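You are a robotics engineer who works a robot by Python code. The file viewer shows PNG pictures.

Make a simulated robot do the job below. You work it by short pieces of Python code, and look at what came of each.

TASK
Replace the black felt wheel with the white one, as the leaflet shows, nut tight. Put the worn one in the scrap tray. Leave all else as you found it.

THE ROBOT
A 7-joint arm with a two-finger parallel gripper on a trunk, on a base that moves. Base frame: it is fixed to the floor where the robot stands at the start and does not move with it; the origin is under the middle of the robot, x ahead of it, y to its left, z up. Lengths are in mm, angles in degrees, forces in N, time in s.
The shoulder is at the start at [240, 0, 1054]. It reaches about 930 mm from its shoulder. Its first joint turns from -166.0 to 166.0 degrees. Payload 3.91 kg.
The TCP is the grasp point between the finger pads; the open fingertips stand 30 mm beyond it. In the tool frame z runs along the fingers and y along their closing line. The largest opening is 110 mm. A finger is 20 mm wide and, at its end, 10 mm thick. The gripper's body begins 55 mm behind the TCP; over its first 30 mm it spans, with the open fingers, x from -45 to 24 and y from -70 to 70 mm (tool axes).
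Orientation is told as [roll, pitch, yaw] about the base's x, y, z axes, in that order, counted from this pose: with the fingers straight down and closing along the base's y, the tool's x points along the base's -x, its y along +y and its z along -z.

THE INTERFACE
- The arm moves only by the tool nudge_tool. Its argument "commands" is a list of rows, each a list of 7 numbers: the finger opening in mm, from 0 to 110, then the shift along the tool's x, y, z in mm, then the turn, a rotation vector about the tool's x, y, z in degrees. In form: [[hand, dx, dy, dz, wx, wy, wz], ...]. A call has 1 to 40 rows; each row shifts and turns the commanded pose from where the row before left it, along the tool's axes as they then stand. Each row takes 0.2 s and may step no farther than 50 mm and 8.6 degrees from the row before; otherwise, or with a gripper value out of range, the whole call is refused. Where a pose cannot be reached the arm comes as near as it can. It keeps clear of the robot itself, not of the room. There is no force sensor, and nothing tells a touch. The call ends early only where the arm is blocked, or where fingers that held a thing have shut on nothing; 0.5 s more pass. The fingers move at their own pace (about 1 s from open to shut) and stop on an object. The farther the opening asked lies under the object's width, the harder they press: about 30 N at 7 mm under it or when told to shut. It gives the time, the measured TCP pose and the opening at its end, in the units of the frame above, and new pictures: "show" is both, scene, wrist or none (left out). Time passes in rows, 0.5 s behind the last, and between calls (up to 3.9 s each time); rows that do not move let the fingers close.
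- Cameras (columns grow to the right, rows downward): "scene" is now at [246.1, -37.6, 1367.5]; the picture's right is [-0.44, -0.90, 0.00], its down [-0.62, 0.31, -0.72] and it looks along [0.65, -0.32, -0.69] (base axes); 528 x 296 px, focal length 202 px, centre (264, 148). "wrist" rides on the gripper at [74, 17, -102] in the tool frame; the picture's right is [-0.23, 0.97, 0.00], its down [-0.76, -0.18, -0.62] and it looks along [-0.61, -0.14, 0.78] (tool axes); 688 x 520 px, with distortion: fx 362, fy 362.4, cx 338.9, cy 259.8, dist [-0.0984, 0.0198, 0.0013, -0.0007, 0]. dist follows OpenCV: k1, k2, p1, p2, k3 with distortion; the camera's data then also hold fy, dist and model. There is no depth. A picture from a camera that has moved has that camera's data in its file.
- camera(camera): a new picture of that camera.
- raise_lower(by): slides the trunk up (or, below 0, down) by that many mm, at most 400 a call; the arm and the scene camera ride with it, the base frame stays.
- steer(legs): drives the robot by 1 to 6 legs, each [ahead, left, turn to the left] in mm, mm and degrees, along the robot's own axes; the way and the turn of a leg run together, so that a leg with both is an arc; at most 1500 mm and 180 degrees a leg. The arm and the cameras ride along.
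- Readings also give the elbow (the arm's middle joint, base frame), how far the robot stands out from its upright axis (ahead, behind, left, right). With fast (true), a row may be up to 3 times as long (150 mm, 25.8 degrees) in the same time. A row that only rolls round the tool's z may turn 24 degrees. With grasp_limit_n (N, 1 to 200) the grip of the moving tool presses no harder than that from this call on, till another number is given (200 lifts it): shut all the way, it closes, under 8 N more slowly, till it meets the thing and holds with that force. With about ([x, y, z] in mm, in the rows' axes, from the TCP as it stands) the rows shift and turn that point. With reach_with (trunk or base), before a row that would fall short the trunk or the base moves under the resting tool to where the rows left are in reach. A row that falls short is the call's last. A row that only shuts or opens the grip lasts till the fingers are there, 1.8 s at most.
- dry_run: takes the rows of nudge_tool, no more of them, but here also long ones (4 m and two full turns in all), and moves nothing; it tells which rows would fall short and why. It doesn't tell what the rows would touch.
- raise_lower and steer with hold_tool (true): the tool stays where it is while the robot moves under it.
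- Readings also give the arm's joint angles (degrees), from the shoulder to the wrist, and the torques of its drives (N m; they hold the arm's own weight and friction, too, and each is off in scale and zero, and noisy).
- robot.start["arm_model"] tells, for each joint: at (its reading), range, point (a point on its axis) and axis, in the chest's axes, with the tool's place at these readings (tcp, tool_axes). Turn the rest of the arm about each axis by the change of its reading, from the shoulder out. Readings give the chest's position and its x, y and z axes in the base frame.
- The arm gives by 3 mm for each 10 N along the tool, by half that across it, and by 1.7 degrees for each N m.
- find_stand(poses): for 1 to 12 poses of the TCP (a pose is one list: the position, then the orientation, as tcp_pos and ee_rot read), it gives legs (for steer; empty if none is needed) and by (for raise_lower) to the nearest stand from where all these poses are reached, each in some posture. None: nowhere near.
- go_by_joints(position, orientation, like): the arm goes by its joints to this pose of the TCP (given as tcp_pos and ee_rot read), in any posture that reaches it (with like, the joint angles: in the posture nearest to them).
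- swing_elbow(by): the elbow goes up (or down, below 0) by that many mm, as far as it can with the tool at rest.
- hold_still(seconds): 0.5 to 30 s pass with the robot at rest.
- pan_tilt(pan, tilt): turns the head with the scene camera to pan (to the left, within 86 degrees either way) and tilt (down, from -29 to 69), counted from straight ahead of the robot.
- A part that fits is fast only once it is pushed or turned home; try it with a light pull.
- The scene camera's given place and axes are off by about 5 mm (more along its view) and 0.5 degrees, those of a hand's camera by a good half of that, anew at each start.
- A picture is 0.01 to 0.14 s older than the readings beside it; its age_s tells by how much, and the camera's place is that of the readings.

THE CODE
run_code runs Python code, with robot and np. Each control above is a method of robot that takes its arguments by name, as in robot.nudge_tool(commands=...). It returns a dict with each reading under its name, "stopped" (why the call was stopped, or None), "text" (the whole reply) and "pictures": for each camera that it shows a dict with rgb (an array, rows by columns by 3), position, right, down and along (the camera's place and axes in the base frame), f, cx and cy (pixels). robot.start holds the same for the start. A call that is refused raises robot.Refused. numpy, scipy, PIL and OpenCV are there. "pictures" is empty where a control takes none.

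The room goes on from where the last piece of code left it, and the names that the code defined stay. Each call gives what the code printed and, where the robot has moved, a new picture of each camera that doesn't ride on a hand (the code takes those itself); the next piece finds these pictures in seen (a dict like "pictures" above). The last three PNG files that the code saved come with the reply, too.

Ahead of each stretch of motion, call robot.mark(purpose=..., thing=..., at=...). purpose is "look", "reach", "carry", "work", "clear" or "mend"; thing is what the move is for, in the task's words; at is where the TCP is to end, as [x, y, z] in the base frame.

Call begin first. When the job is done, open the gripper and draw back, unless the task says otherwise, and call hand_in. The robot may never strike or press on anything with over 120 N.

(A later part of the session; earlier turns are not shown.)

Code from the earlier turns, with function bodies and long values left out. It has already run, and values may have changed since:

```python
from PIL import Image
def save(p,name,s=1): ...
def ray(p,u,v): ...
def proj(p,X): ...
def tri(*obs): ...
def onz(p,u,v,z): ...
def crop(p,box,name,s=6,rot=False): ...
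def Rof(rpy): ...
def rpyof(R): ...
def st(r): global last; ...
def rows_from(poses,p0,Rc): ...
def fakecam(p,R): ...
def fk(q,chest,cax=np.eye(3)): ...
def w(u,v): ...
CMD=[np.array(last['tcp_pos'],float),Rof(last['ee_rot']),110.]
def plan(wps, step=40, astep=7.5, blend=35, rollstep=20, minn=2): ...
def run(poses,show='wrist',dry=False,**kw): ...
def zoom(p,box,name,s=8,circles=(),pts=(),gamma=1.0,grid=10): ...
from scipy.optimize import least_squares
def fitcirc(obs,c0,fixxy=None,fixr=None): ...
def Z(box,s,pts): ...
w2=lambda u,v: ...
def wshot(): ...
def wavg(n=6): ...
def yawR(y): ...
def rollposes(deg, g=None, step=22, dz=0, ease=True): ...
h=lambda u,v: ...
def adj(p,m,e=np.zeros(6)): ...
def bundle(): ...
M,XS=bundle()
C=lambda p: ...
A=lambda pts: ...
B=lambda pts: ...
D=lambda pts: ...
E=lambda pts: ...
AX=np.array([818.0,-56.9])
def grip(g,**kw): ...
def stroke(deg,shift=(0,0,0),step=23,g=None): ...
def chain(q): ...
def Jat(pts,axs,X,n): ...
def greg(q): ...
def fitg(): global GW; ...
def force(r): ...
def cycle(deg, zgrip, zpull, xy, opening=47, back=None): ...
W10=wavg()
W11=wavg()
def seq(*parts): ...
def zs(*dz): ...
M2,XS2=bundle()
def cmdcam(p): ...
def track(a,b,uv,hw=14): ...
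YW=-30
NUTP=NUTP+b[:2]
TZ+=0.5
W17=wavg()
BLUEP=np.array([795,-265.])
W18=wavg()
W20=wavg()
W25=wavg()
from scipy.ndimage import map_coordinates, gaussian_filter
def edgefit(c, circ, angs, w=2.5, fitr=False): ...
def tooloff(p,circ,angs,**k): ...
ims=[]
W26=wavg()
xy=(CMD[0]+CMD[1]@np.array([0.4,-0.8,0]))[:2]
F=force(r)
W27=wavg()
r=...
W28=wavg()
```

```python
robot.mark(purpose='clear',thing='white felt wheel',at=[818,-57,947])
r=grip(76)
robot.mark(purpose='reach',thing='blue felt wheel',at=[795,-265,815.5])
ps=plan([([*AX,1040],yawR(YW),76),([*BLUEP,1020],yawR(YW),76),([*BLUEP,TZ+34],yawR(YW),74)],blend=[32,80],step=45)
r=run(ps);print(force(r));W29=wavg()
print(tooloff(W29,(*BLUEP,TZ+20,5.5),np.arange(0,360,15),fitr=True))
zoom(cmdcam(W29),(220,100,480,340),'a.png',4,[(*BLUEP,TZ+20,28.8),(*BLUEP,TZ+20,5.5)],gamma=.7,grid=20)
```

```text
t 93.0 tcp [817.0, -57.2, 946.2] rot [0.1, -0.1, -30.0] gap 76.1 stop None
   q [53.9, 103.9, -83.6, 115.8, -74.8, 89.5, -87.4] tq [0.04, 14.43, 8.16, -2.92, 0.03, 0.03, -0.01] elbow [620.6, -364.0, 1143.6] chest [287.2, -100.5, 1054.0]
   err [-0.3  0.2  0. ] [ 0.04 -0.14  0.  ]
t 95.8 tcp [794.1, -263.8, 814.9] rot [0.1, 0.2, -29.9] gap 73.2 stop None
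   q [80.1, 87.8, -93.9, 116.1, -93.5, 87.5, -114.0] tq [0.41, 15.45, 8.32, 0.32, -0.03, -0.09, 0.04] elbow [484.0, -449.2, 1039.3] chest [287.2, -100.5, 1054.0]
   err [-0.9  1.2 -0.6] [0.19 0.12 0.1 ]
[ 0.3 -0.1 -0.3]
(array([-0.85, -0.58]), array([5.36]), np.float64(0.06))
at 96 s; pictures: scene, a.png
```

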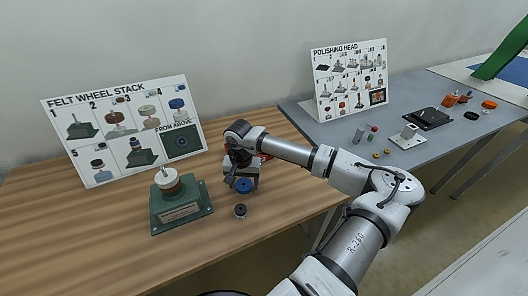

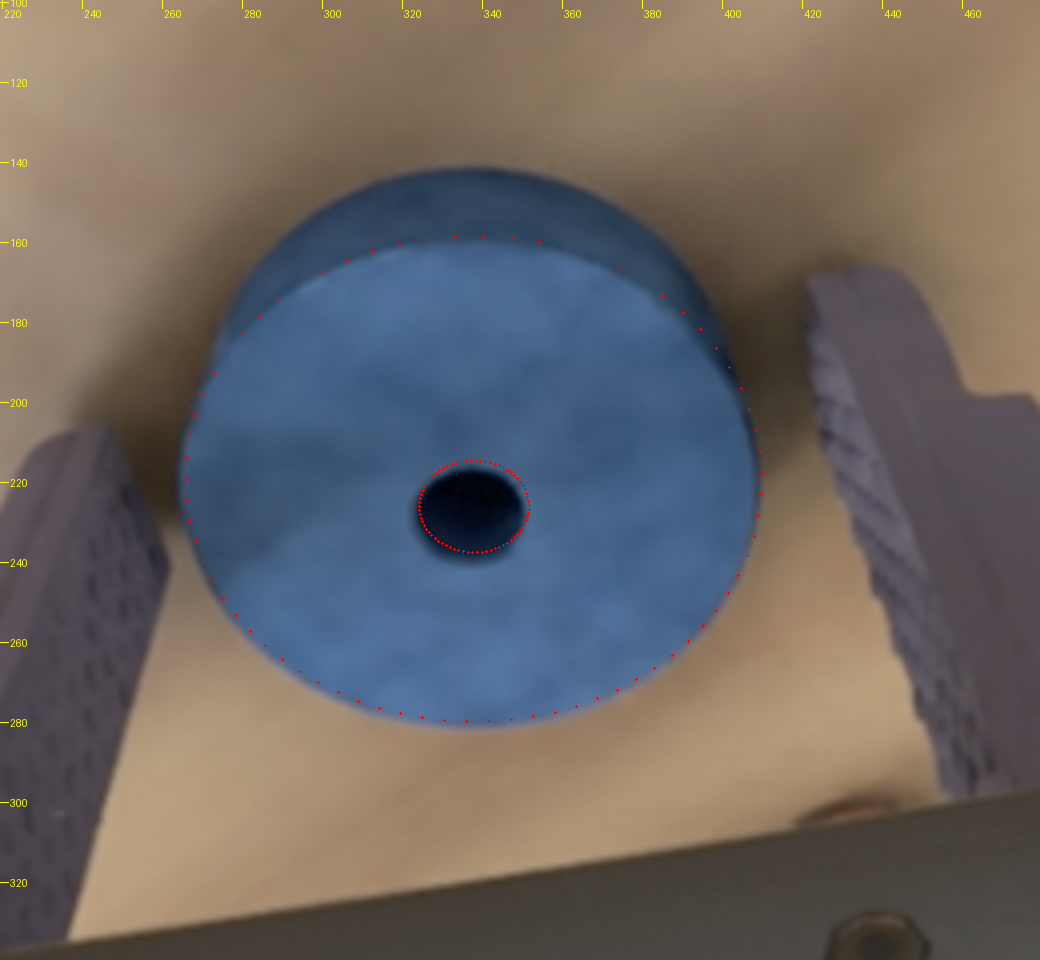

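```python
r=grip(0);assert 52<r['finger_gap']<60
robot.mark(purpose='carry',thing='blue felt wheel',at=[818,-57,967])
xy=AX+(yawR(YW)@np.array([0.7,-0.2,0]))[:2]
ps=seq(lambda:plan([([*BLUEP,1025],yawR(YW),0),([*xy,1050],yawR(YW),0),([*xy,1016],yawR(YW),0)],blend=[90,30],step=45),zs(-5))
r=run(ps);print(force(r));W30=wavg()
print('boss',tooloff(W30,(*AX,862,36),np.arange(-70,71,5),w=3),'bore',tooloff(W30,(*xy,997,5.5),np.arange(0,360,15),fitr=True))
zoom(cmdcam(W30),(200,60,480,320),'b.png',4,[(*AX,997,28.8),(*AX,997,5.5),(*AX,933,28.8,'lime'),(*AX,893,28.8,'cyan')],grid=20)
```

```text
t 97.0 tcp [794.1, -263.7, 815.1] rot [0.1, 0.2, -29.9] gap 57.1 stop None
   q [80.1, 87.8, -93.9, 116.1, -93.5, 87.4, -114.0] tq [-0.56, 15.29, 8.2, -0.08, -0.08, 0.01, 0.04] elbow [484.0, -449.2, 1039.3] chest [287.2, -100.5, 1054.0]
   err [-0.9  1.3 -0.4] [0.19 0.12 0.1 ]
t 99.9 tcp [816.2, -56.4, 1011.2] rot [0.0, 0.1, -29.9] gap 57.1 stop None
   q [53.7, 107.9, -76.9, 111.9, -68.4, 94.9, -88.8] tq [0.05, 13.9, 7.8, -2.99, -0.15, -0.03, -0.01] elbow [618.4, -356.7, 1172.6] chest [287.2, -100.5, 1054.0]
   err [-1.1  0.3  0.2] [0.05 0.09 0.1 ]
[ 0.8 -0.2 -0.5]
boss (array([-1.17, -1.14]), array([], dtype=float64), np.float64(0.07)) bore (array([-0.88, -0.7 ]), array([5.33]), np.float64(0.07))
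at 100 s; pictures: scene, b.png
```

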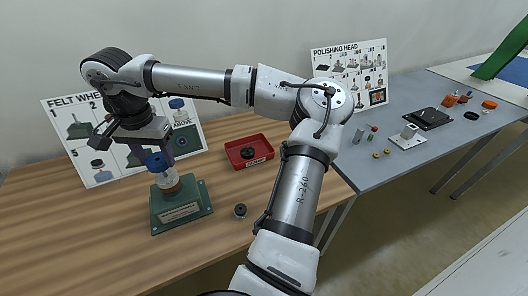

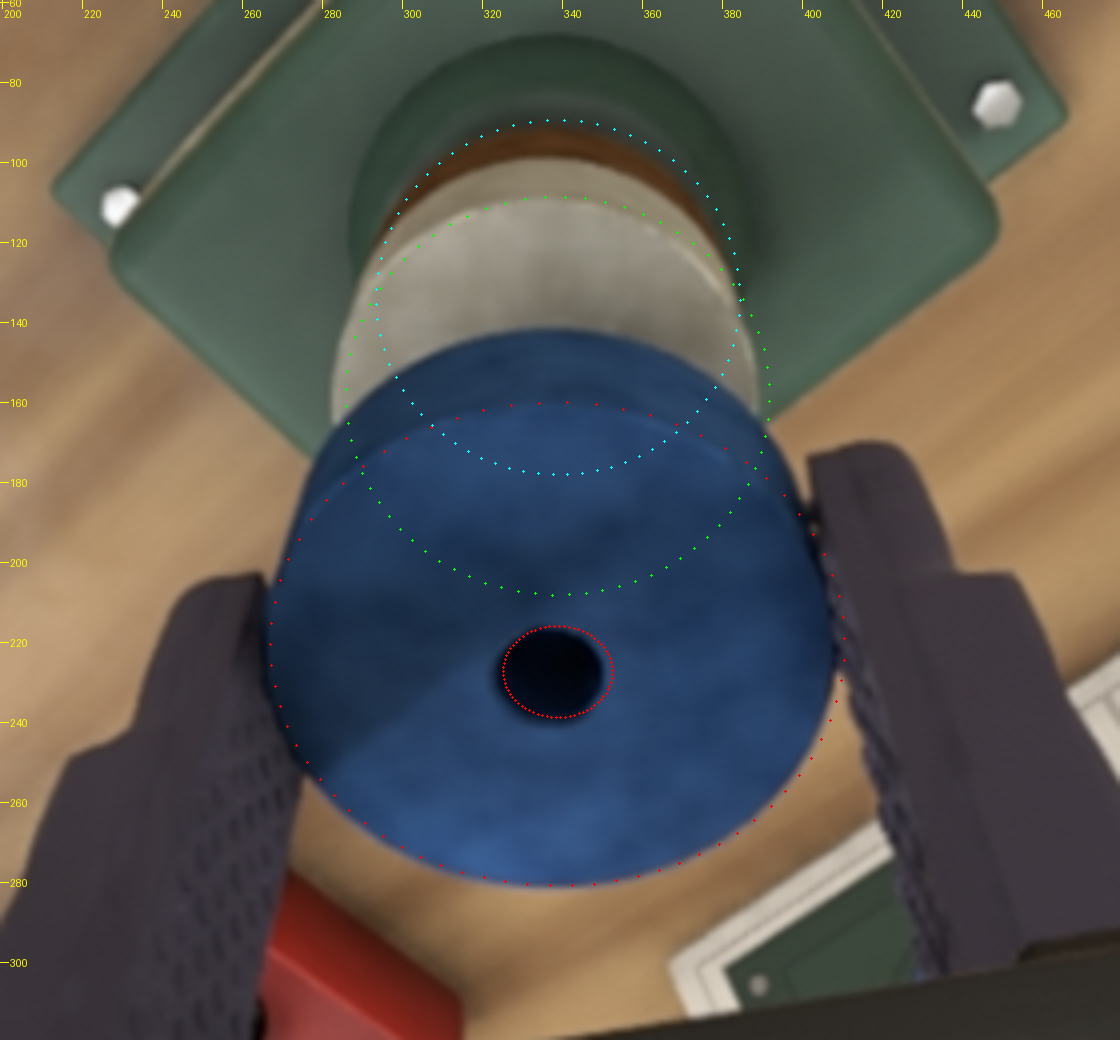

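```python
xy=(CMD[0]+CMD[1]@np.array([0,-0.2,0]))[:2]
r=run([(0,np.r_[xy,z],CMD[1]) for z in (1006,1002,997)]);F=force(r);print(F)
if F[2]>-5:
    r=run([(0,np.r_[xy,z],CMD[1]) for z in (989,977,969,965.5)]);print(force(r))
W31=wavg()
zoom(cmdcam(W31),(200,60,480,320),'b.png',4,[(*AX,953,28.8),(*AX,970,4,'yellow'),(*AX,933,28.8,'lime'),(*AX,893,28.8,'cyan')],grid=20)
```

```text
t 100.9 tcp [817.7, -55.6, 997.4] rot [0.0, 0.2, -29.9] gap 57.1 stop None
   q [53.7, 107.0, -78.1, 112.8, -69.7, 93.9, -88.5] tq [-0.1, 14.28, 8.14, -3.21, -0.13, -0.03, 0.0] elbow [620.7, -354.2, 1164.8] chest [287.2, -100.5, 1054.0]
   err [0.5 1.3 0.4] [0.1  0.17 0.1 ]
[ 0.8 -0.2  0.5]
t 102.2 tcp [819.0, -56.5, 965.7] rot [0.0, 0.1, -30.0] gap 57.1 stop None
   q [53.7, 104.9, -81.3, 114.5, -72.7, 91.5, -87.9] tq [0.01, 13.74, 7.27, -2.42, -0.2, -0.06, 0.06] elbow [620.0, -358.5, 1153.5] chest [287.0, -100.5, 1054.1]
   err [1.8 0.4 0.2] [0.05 0.09 0.  ]
[ 1.  -0.2 -2.6]
at 102 s; pictures: scene, b.png
```

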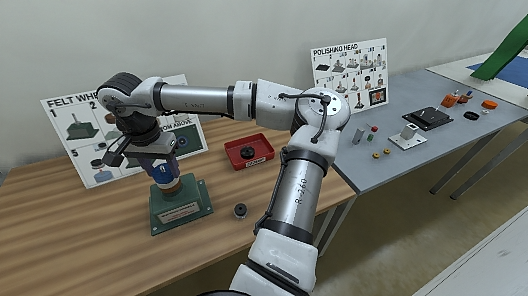

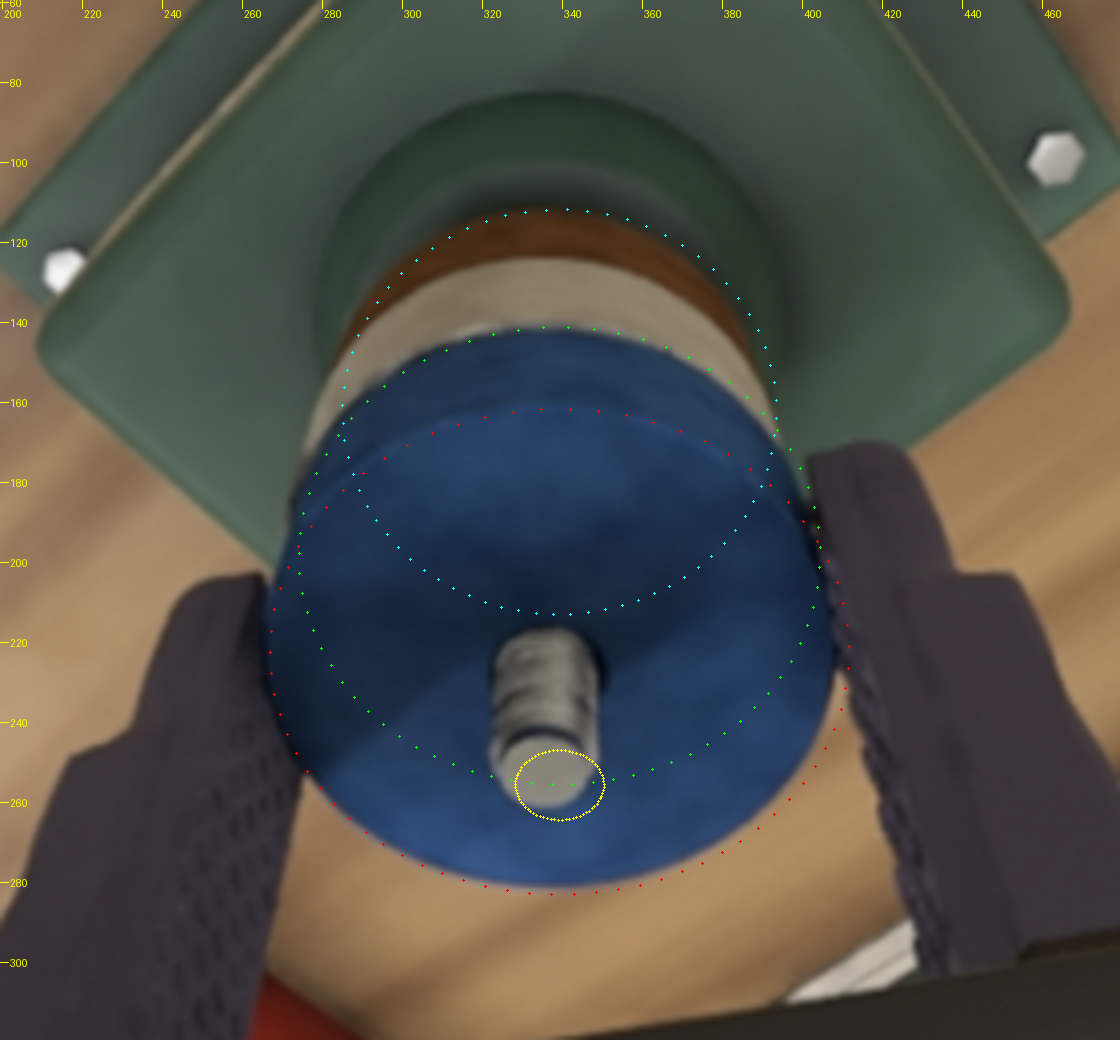

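```python
robot.mark(purpose='clear',thing='blue felt wheel',at=[818,-57,966])
r=grip(76)
robot.mark(purpose='reach',thing='nut',at=[710.6,-221,821.5])
ps=seq(lambda:plan([([*AX,1040],yawR(YW),76),([*NUTP,1020],yawR(-5),70),([*NUTP,TZ+46],yawR(0),52)],blend=[32,80],step=45),zs(-6))
r=run(ps);print(force(r));W32=wavg()
print(tooloff(W32,(*NUTP,TZ+26.6,5.1),np.arange(60,301,15),w=1.8,fitr=True))
zoom(cmdcam(W32),(220,100,480,340),'a.png',4,[(*NUTP,TZ+26.6,18),(*NUTP,TZ+26.6,5)],gamma=.7,grid=20)
```

```text
t 102.9 tcp [818.5, -56.0, 966.4] rot [0.1, 0.1, -30.0] gap 75.6 stop None
   q [53.7, 104.8, -81.4, 114.6, -72.8, 91.4, -87.8] tq [-0.17, 14.29, 7.8, -2.48, -0.09, 0.02, 0.01] elbow [621.1, -358.7, 1152.6] chest [287.2, -100.5, 1053.9]
   err [1.3 0.9 0.9] [ 0.14  0.04 -0.  ]
t 105.9 tcp [709.2, -220.0, 821.0] rot [-0.1, -0.1, -0.2] gap 50.7 stop None
   q [87.1, 91.6, -95.7, 134.3, -93.1, 84.8, -132.7] tq [0.0, 13.57, 7.42, 0.07, 0.01, 0.11, 0.0] elbow [441.8, -458.3, 1060.0] chest [287.2, -100.5, 1054.3]
   err [-1.4  0.9 -0.5] [-0.1 -0.1 -0.2]
[-0.3 -0.4  0.7]
(array([ 0.11, -1.73]), array([5.08]), np.float64(0.03))
at 106 s; pictures: scene, a.png
```

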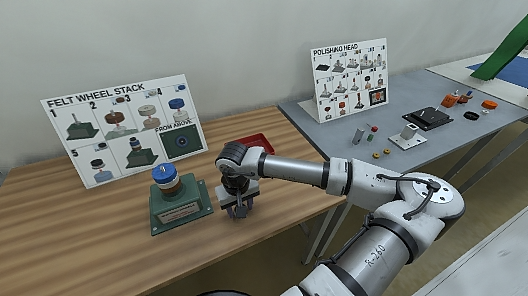

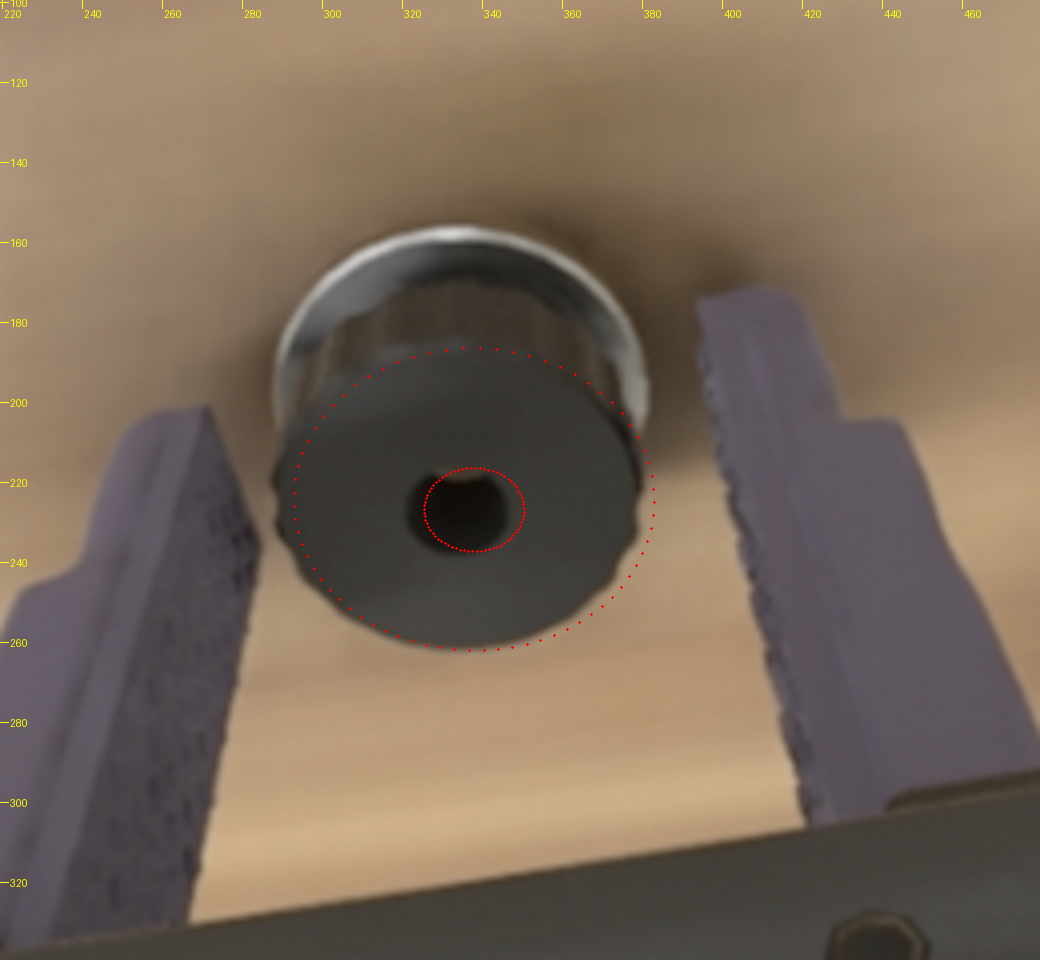

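```python
r=grip(0);assert 33<r['finger_gap']<39
robot.mark(purpose='carry',thing='nut',at=[818,-57,1000])
xy=AX+[0,-0.4]
ps=seq(lambda:plan([([*NUTP,1030],yawR(10),0),([*xy,1058],yawR(42),0),([*xy,1022],yawR(44),0)],blend=[90,30],step=45),zs(-5))
r=run(ps);print(force(r));W33=wavg()
for p in (W10,W11,W33):
    print('boss',tooloff(p,(*AX,862,36),np.arange(-70,71,5),w=3))
print('bore',tooloff(W33,(*xy,1017-13.4,5.1),np.arange(60,301,15),w=1.8,fitr=True),tooloff(W11,(*W11['cmd'][:2],W11['cmd'][2]-13.4,5.1),np.arange(60,301,15),w=1.8,fitr=True))
zoom(cmdcam(W33),(200,40,480,320),'b.png',4,[(*AX,1003.6,18),(*AX,1003.6,5),(*AX,953,28.8,'lime'),(*AX,862,36,'cyan')],grid=20,gamma=.7)
```

```text
t 106.5 tcp [709.2, -220.1, 821.1] rot [-0.1, -0.1, -0.2] gap 37.0 stop None
   q [87.1, 91.6, -95.7, 134.3, -93.1, 84.9, -132.7] tq [-0.14, 13.09, 7.12, 0.07, -0.05, 0.01, 0.02] elbow [441.8, -458.3, 1060.0] chest [287.2, -100.5, 1054.3]
   err [-1.4  0.8 -0.4] [-0.1 -0.1 -0.2]
t 109.4 tcp [818.6, -57.5, 1016.7] rot [0.0, 0.2, 44.1] gap 37.0 stop None
   q [52.9, 105.6, -74.9, 111.2, -69.7, 98.0, -162.2] tq [0.32, 14.27, 7.75, -3.04, -0.12, -0.04, 0.02] elbow [623.4, -354.9, 1159.2] chest [286.9, -100.4, 1055.2]
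   err [ 0.6 -0.2 -0.3] [-0.14  0.14  0.1 ]
[ 0.8 -0.3 -0.5]
boss (array([ 0.75, -1.06]), array([], dtype=float64), np.float64(0.63))
boss (array([ 1.37, -1.19]), array([], dtype=float64), np.float64(0.25))
boss (array([ 0.46, -1.28]), array([], dtype=float64), np.float64(0.12))
bore (array([ 0.25, -0.52]), array([5.12]), np.float64(0.04)) (array([-0.01, -0.64]), array([5.14]), np.float64(0.02))
at 109 s; pictures: scene, b.png
```

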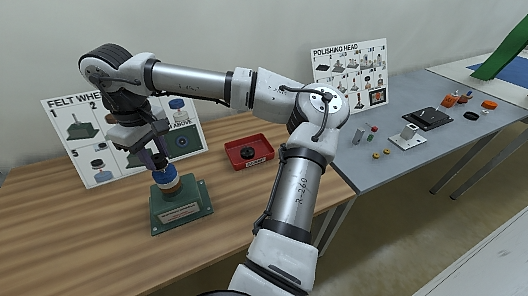

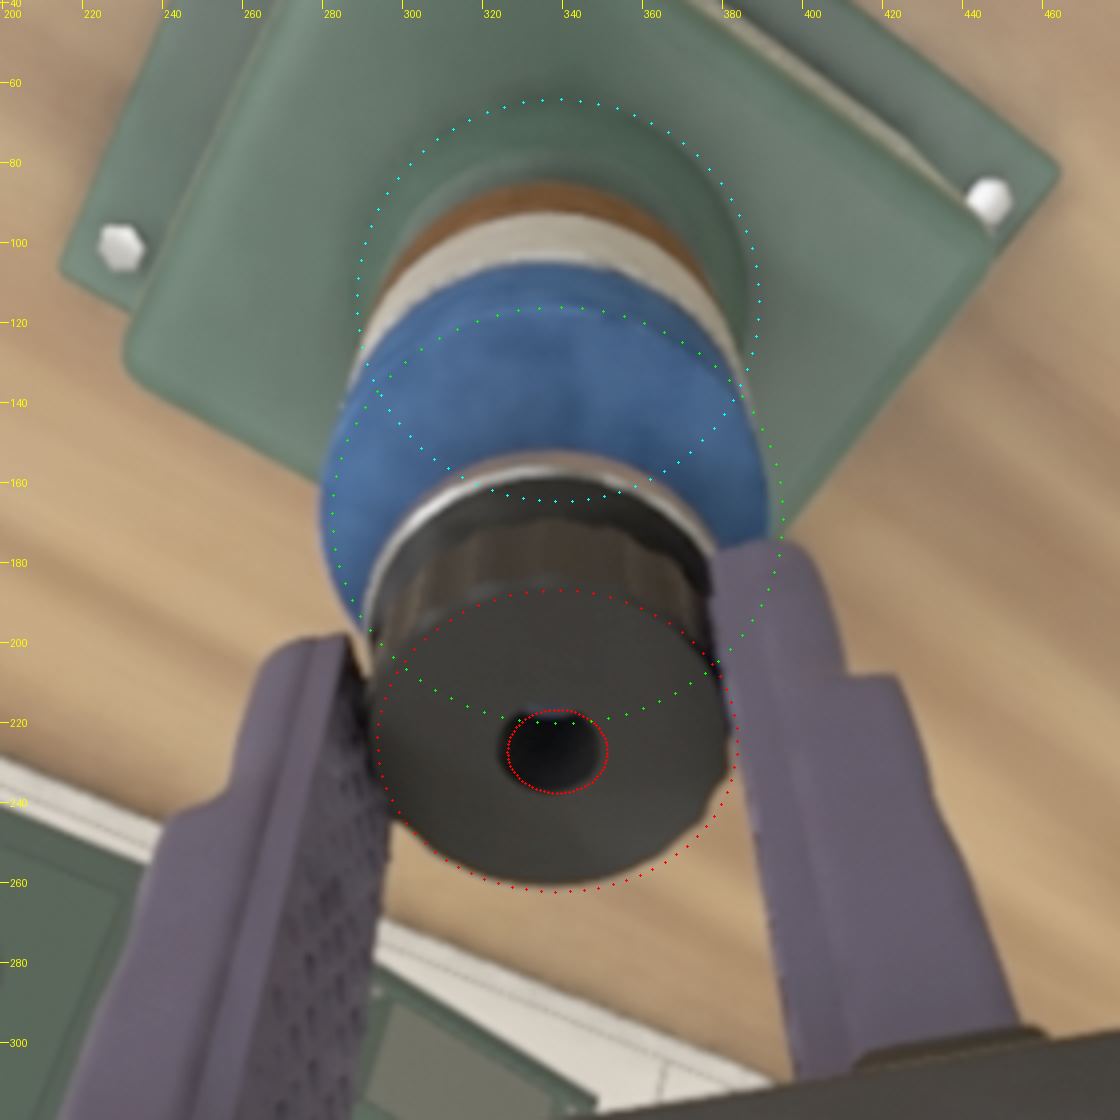

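```python
xy=(CMD[0]+CMD[1]@np.array([-0.3,-0.4,0]))[:2];print(xy)
r=run([(0,np.r_[xy,z],CMD[1]) for z in (1012,1008,1004)]);F=force(r);print(F)
if F[2]>-5:
    r=run([(0,np.r_[xy,z],CMD[1]) for z in (1001,998.3)]);print(force(r))
W34=wavg()
zoom(cmdcam(W34),(220,80,480,340),'b.png',4,[(*AX,987,18),(*AX,987,5),(*AX,953,28.8,'lime')],grid=20,gamma=.7)
```

```text
[818.49366529 -57.37933841]
t 110.3 tcp [818.7, -56.6, 1005.0] rot [0.0, 0.2, 44.1] gap 37.0 stop None
   q [53.0, 104.6, -76.0, 112.1, -70.9, 97.1, -161.9] tq [-0.04, 14.42, 8.23, -2.75, -0.13, -0.13, 0.03] elbow [624.4, -357.9, 1153.0] chest [286.9, -100.4, 1055.2]
   err [0.2 0.8 1. ] [-0.14  0.14  0.1 ]
[0.9 0.2 0.2]
t 110.9 tcp [819.1, -57.5, 1002.0] rot [-0.1, 0.2, 44.1] gap 37.0 stop None
   q [53.0, 104.4, -76.3, 112.4, -71.2, 96.9, -161.9] tq [-0.3, 12.98, 6.0, -2.33, -0.11, -0.31, 0.0] elbow [624.1, -356.9, 1155.0] chest [286.6, -100.6, 1055.4]
   err [ 0.6 -0.1  3.7] [-0.21  0.07  0.1 ]
[ 1.4  0.8 -6.1]
at 111 s; pictures: scene, b.png
```

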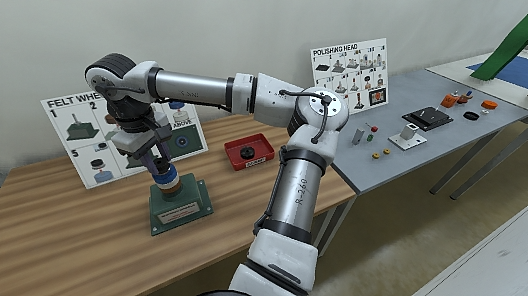

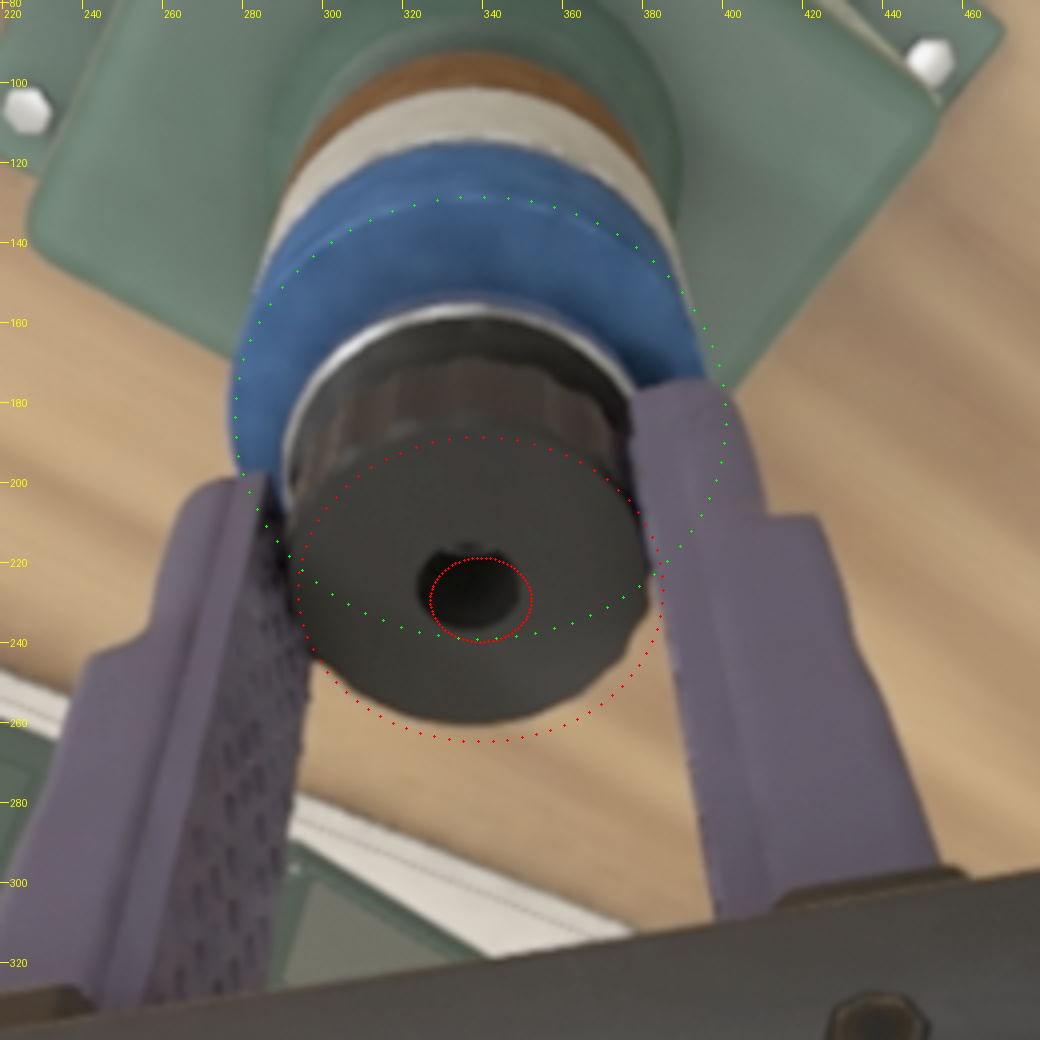

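```python
robot.mark(purpose='work',thing='nut',at=[818,-57,999])
r=run(stroke(-320,(-0.3,0,-0.5)));print(force(r));TIN=320
r=run(seq(zs(3.8)));print(force(r))
W35=wavg()
zoom(cmdcam(W35),(220,80,480,340),'b.png',4,[(*AX,986,18),(*AX,986,5),(*AX,953,28.8,'lime')],grid=20,gamma=.7)
```

```text
t 114.5 tcp [819.9, -58.1, 999.7] rot [-0.1, 0.2, 84.1] gap 37.0 stop None
   q [54.7, 112.6, -81.4, 112.5, -66.1, 89.1, 155.0] tq [-1.65, 12.8, 6.35, -1.96, 0.56, -0.6, -0.01] elbow [606.5, -348.5, 1197.2] chest [288.1, -101.0, 1054.6]
   err [ 1.7 -0.7  1.9] [-0.21 -0.08  0.1 ]
[-0.5  3.4 -5.6]
t 114.8 tcp [820.0, -58.1, 999.7] rot [0.0, 0.2, 84.1] gap 37.0 stop None
   q [54.8, 112.7, -81.3, 112.5, -66.0, 89.1, 155.0] tq [-0.76, 15.11, 10.0, -4.65, 0.01, -0.5, 0.0] elbow [607.5, -349.8, 1196.7] chest [288.6, -100.9, 1054.3]
   err [ 1.8 -0.7 -1.9] [-0.2   0.02  0.1 ]
[1.4 1.7 5.7]
at 115 s; pictures: scene, b.png
```

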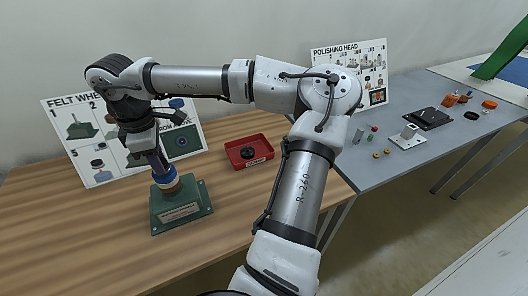

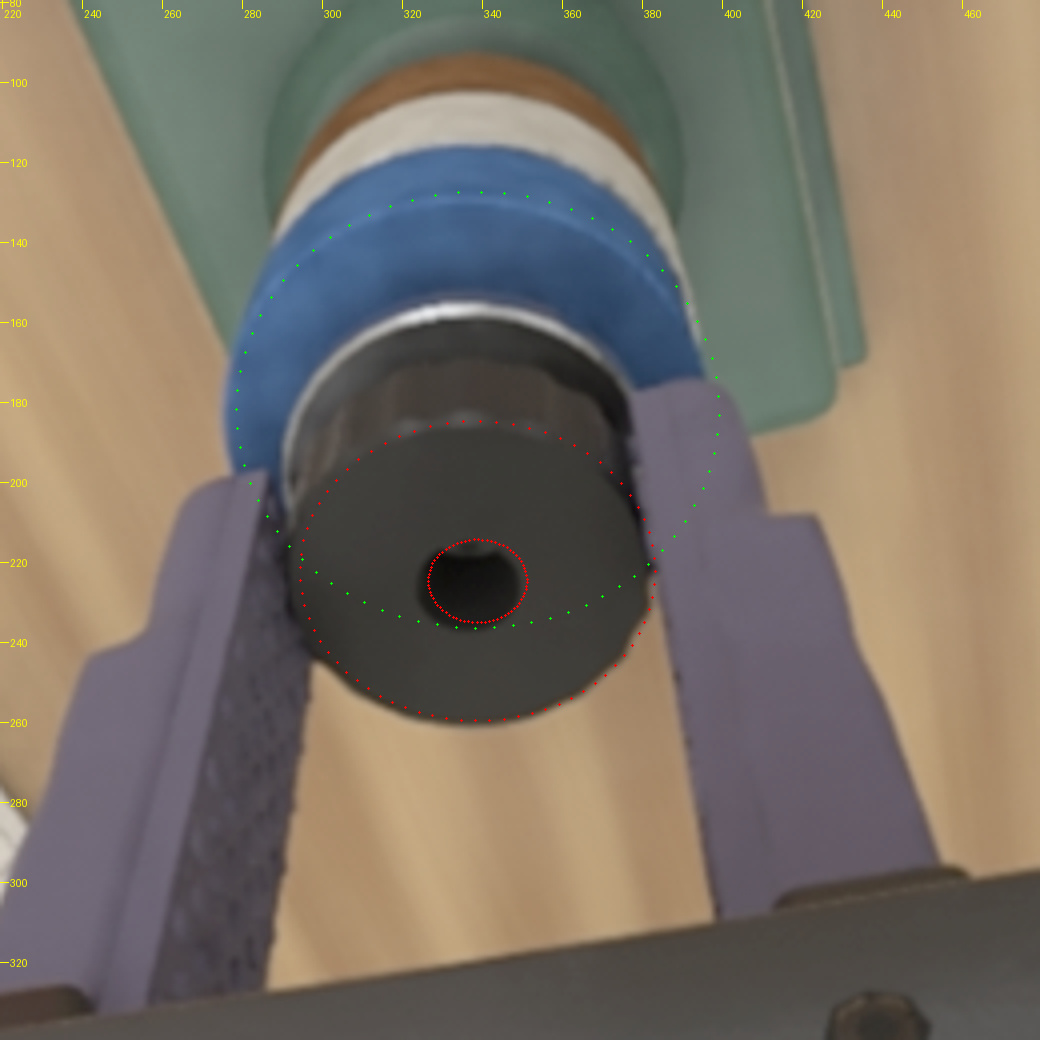

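```python
for i in range(3):
    zg=1000.4-TIN/240
    r=cycle(-320,zg,zg-1.2,[818.4,-57.5]);TIN+=320
    if abs(r['joint torques'][6])>0.15 or r['stopped']: break
print(TIN)
W36=wavg()
zoom(cmdcam(W36),(220,80,480,340),'b.png',4,[(*AX,987-TIN/240,18),(*AX,987-TIN/240,5),(*AX,953,28.8,'lime')],grid=20,gamma=.7)
```

```text
t 123.6 tcp [818.7, -56.1, 998.6] rot [0.0, -0.1, 84.1] gap 37.2 stop None
   q [54.9, 113.0, -81.7, 112.5, -65.6, 88.4, 154.9] tq [0.09, 13.45, 7.87, -3.09, 0.14, 0.09, 0.0] elbow [606.8, -346.1, 1199.2] chest [288.3, -99.6, 1054.1]
   err [0.3 1.4 0.7] [ 0.1  -0.01  0.1 ]
   F [-0.6 -0.1  0.2]
t 132.2 tcp [819.3, -56.3, 997.4] rot [0.2, 0.1, 83.8] gap 36.5 stop None
   q [54.4, 110.5, -80.5, 112.5, -67.4, 90.5, 156.1] tq [-0.11, 13.64, 7.28, -3.34, -0.19, 0.23, 0.09] elbow [611.8, -352.7, 1185.7] chest [287.6, -100.9, 1054.1]
   err [0.9 1.2 0.9] [-0.08  0.21 -0.2 ]
   F [ 0.5 -1.2 -1. ]
t 140.7 tcp [819.3, -58.5, 995.6] rot [0.2, -0.1, 83.6] gap 35.7 stop None
   q [54.6, 111.7, -81.4, 112.5, -66.5, 89.3, 155.8] tq [-0.56, 14.23, 8.06, -3.7, -0.09, -0.73, 0.0] elbow [607.6, -352.4, 1191.3] chest [287.3, -99.1, 1053.5]
   err [ 0.9 -1.   0.4] [ 0.12  0.19 -0.4 ]
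   F [ 2.3  2.2 -0.4]
1280
at 141 s; pictures: scene, b.png
```

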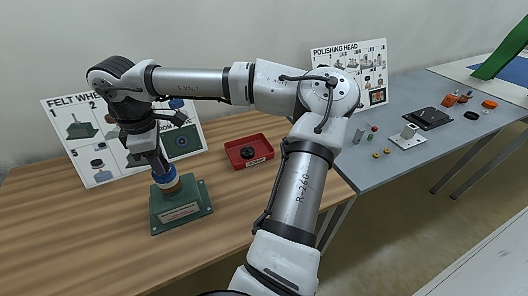

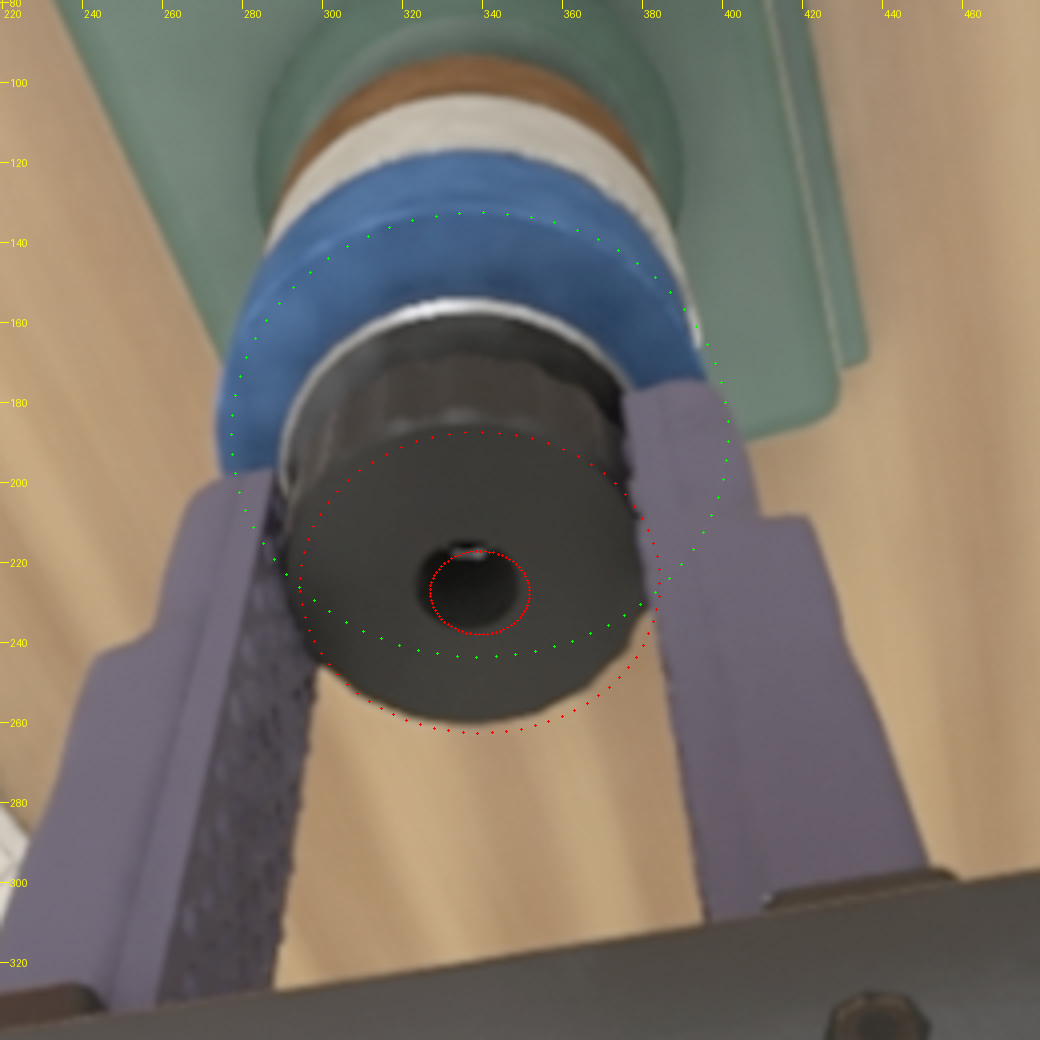

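```python
zg=1000.0-TIN/240
r=cycle(-240,zg,zg-1.0,[818.4,-57.6],back=320);TIN+=240
if abs(r['joint torques'][6])<0.15 and not r['stopped']:
    r=run(rollposes(-80,step=18));TIN+=80;print(force(r))
print(TIN)
W37=wavg()
zoom(cmdcam(W37),(220,80,480,340),'b.png',4,[(*AX,979.6,18),(*AX,979.6,5),(*AX,953,28.8,'lime')],grid=20,gamma=.7)
```

```text
t 148.3 tcp [818.6, -57.3, 995.6] rot [0.2, -0.2, 163.9] gap 35.7 stop None
   q [54.1, 109.1, -80.1, 112.7, -68.4, 91.5, 76.5] tq [0.39, 14.76, 7.79, -4.28, -0.52, -0.44, 0.06] elbow [614.2, -355.3, 1176.0] chest [287.5, -98.5, 1054.0]
   err [0.2 0.3 1.9] [-0.14  0.25 -0.1 ]
   F [ 3.4  0.1 -0.2]
t 149.9 tcp [819.1, -56.9, 995.3] rot [0.1, 0.0, 83.9] gap 35.7 stop None
   q [54.8, 113.2, -82.5, 112.7, -65.7, 87.6, 155.0] tq [0.39, 14.42, 7.54, -3.48, 0.02, -0.03, 0.04] elbow [608.3, -349.9, 1199.8] chest [287.9, -99.7, 1053.9]
   err [0.7 0.7 1.6] [ 0.01  0.1  -0.1 ]
[ 0.3 -0.2  0.1]
1600
at 150 s; pictures: scene, b.png
```

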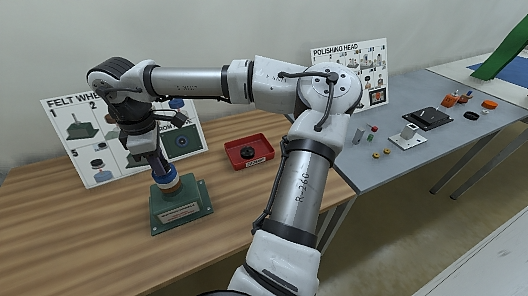

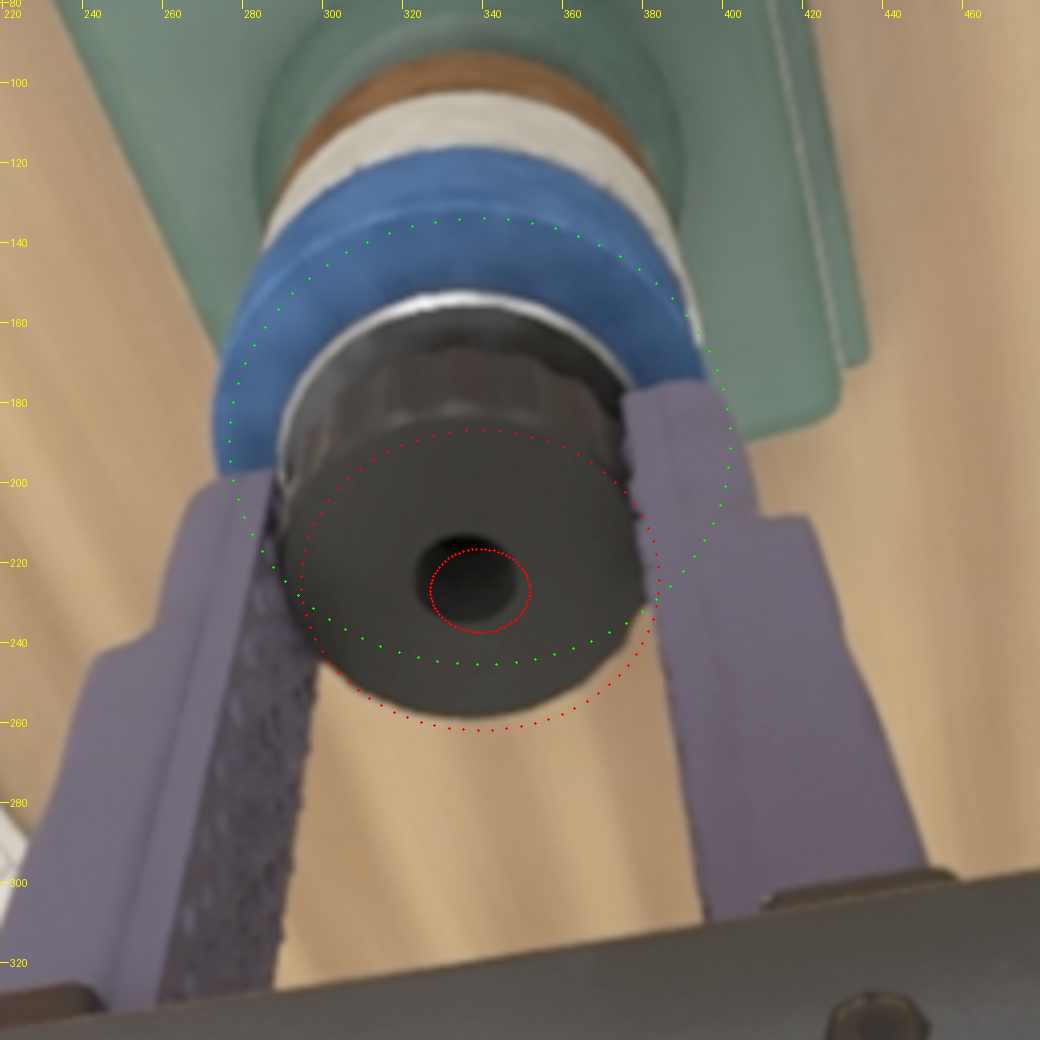

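```python
r=cycle(-100,992.3,991.8,[818.2,-57.8],back=320);TIN+=100
SH=[wavg()]
while abs(r['joint torques'][6])<0.15 and not r['stopped'] and r['joint angles'][6]<110:
    r=run(rollposes(-55,step=18));TIN+=55;print(TIN,force(r));SH.append(wavg())
print(TIN)
zoom(cmdcam(SH[0]),(260,130,420,280),'a.png',6,grid=20,gamma=.55)
zoom(cmdcam(SH[-1]),(260,130,420,280),'b.png',6,grid=20,gamma=.55)
```

```text
t 156.4 tcp [818.0, -56.8, 991.7] rot [0.3, -0.1, -56.0] gap 36.1 stop None
   q [54.2, 108.3, -79.9, 113.2, -69.4, 91.5, -63.0] tq [0.13, 14.59, 7.61, -3.08, 0.03, -0.07, 0.06] elbow [614.4, -353.1, 1173.1] chest [287.9, -99.4, 1055.1]
   err [-0.2  1.  -0.1] [ 0.08 -0.3   0.  ]
   F [ 0.3  0.  -0.4]
t 158.3 tcp [818.0, -56.8, 991.5] rot [0.1, -0.2, -111.1] gap 36.1 stop None
   q [54.3, 109.6, -80.7, 113.1, -68.6, 90.6, -8.3] tq [0.41, 16.12, 10.13, -4.46, -0.27, 0.06, -0.06] elbow [612.4, -353.3, 1180.5] chest [288.1, -99.4, 1055.1]
   err [-0.2  1.  -0.3] [-0.22 -0.02 -0.1 ]
1755 [ 1.1 -1.   7.1]
t 159.7 tcp [818.0, -56.8, 991.7] rot [0.2, 0.0, -165.0] gap 37.1 stop None
   q [54.3, 109.5, -80.5, 113.0, -68.5, 90.9, 45.6] tq [1.96, 15.64, 8.81, -4.19, -0.19, 0.33, 0.5] elbow [612.1, -353.2, 1179.8] chest [287.7, -100.7, 1053.1]
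   err [-0.2  1.  -0.1] [-0.19 -0.05  1.  ]
1810 [ 0.4 -2.2  4.3]
1810
at 160 s; pictures: scene, a.png, b.png
```

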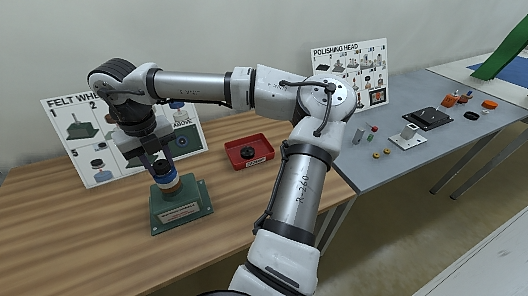

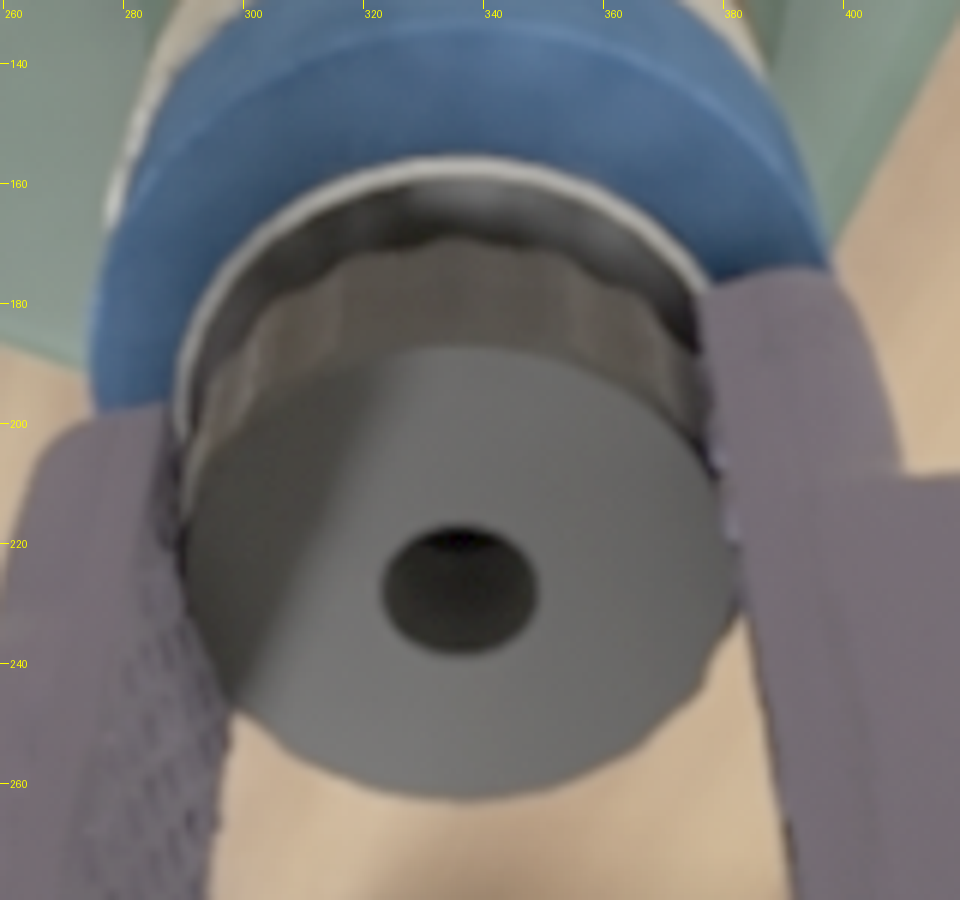

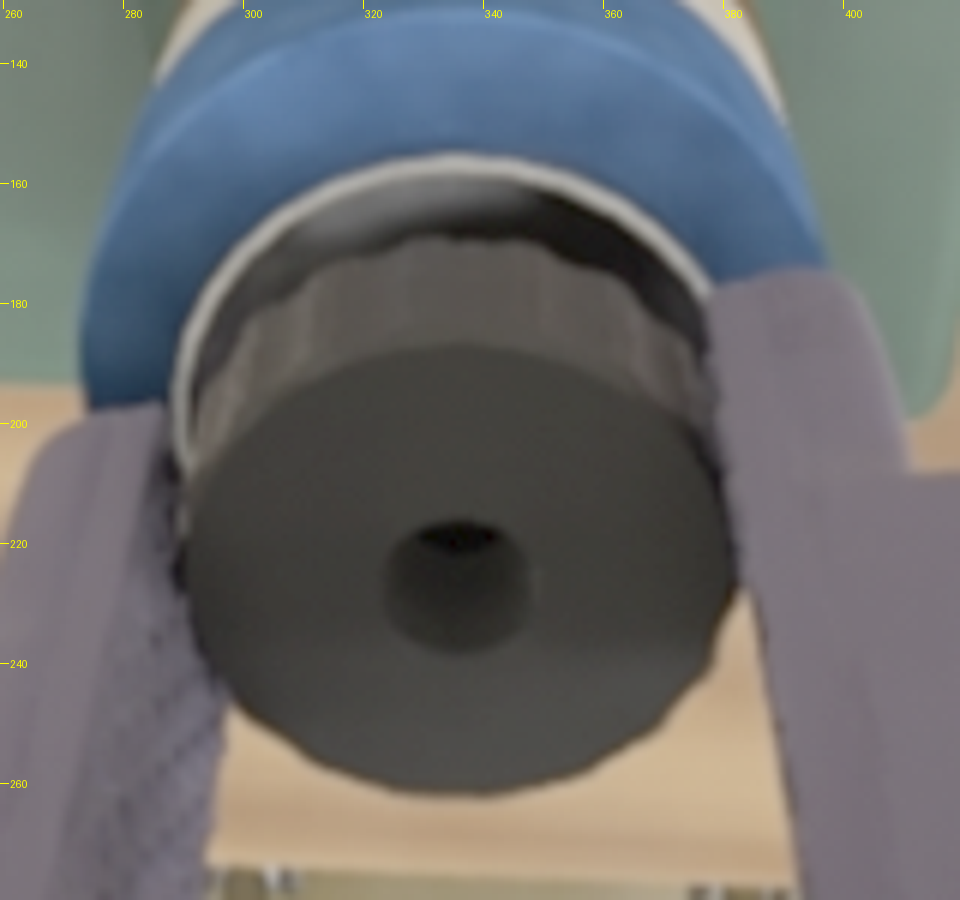

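```python
def knurl(p):
    c=adj(fakecam([0,0,0],yawR(0)),M);img=gaussian_filter(p['rgb'].astype(float).mean(2),.5)
    angs=np.radians(np.arange(-62,63,1.5));R=[]
    for a in angs:
        rr=np.arange(15.5,21,.05);X=np.c_[rr*np.cos(a),-.6+rr*np.sin(a),np.full(len(rr),-13.4)]
        uv=proj(c,X);v=map_coordinates(img,[uv[:,1],uv[:,0]],order=3);R.append(rr[np.argmax(np.gradient(v))])
    R=np.array(R);out=[]
    for n in (16,18,20,24):
        Am=np.c_[np.ones_like(angs),np.cos(angs),np.sin(angs),np.cos(n*angs),np.sin(n*angs)];x=np.linalg.lstsq(Am,R,rcond=None)[0]
        out.append((n,round(float(np.hypot(x[3],x[4])),2),round(float(np.degrees(np.arctan2(x[4],x[3]))/n),1)))
    return out
for p in SH: print(knurl(p))
for d in (8,):
    r=run(rollposes(-d,step=4,ease=False));TIN+=d;print(TIN,force(r));SH.append(wavg());print(knurl(SH[-1]))
zoom(cmdcam(SH[1]),(260,130,420,280),'a.png',6,grid=20,gamma=.55)
zoom(cmdcam(SH[-1]),(260,130,420,280),'b.png',6,grid=20,gamma=.55)
```

```text
[(16, 0.04, 6.6), (18, 0.12, 8.4), (20, 0.03, -6.8), (24, 0.03, 4.6)]
[(16, 0.06, 7.5), (18, 0.13, 8.7), (20, 0.04, -6.9), (24, 0.04, 4.8)]
[(16, 0.08, -8.8), (18, 0.13, -5.8), (20, 0.03, -0.1), (24, 0.04, -5.1)]
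t 160.5 tcp [817.9, -56.8, 992.0] rot [0.1, 0.0, -173.3] gap 37.2 stop None
   q [54.5, 110.6, -81.1, 113.0, -67.6, 89.8, 53.3] tq [1.03, 14.74, 8.26, -3.93, -0.16, 0.47, 0.41] elbow [610.2, -355.8, 1184.7] chest [287.6, -100.7, 1053.1]
   err [-0.3  1.   0.2] [-0.1  -0.01  0.7 ]
1818 [-0.1 -2.4  2.8]
[(16, 0.08, 2.0), (18, 0.12, 3.1), (20, 0.05, 8.8), (24, 0.04, 1.5)]
at 161 s; pictures: scene, a.png, b.png
```

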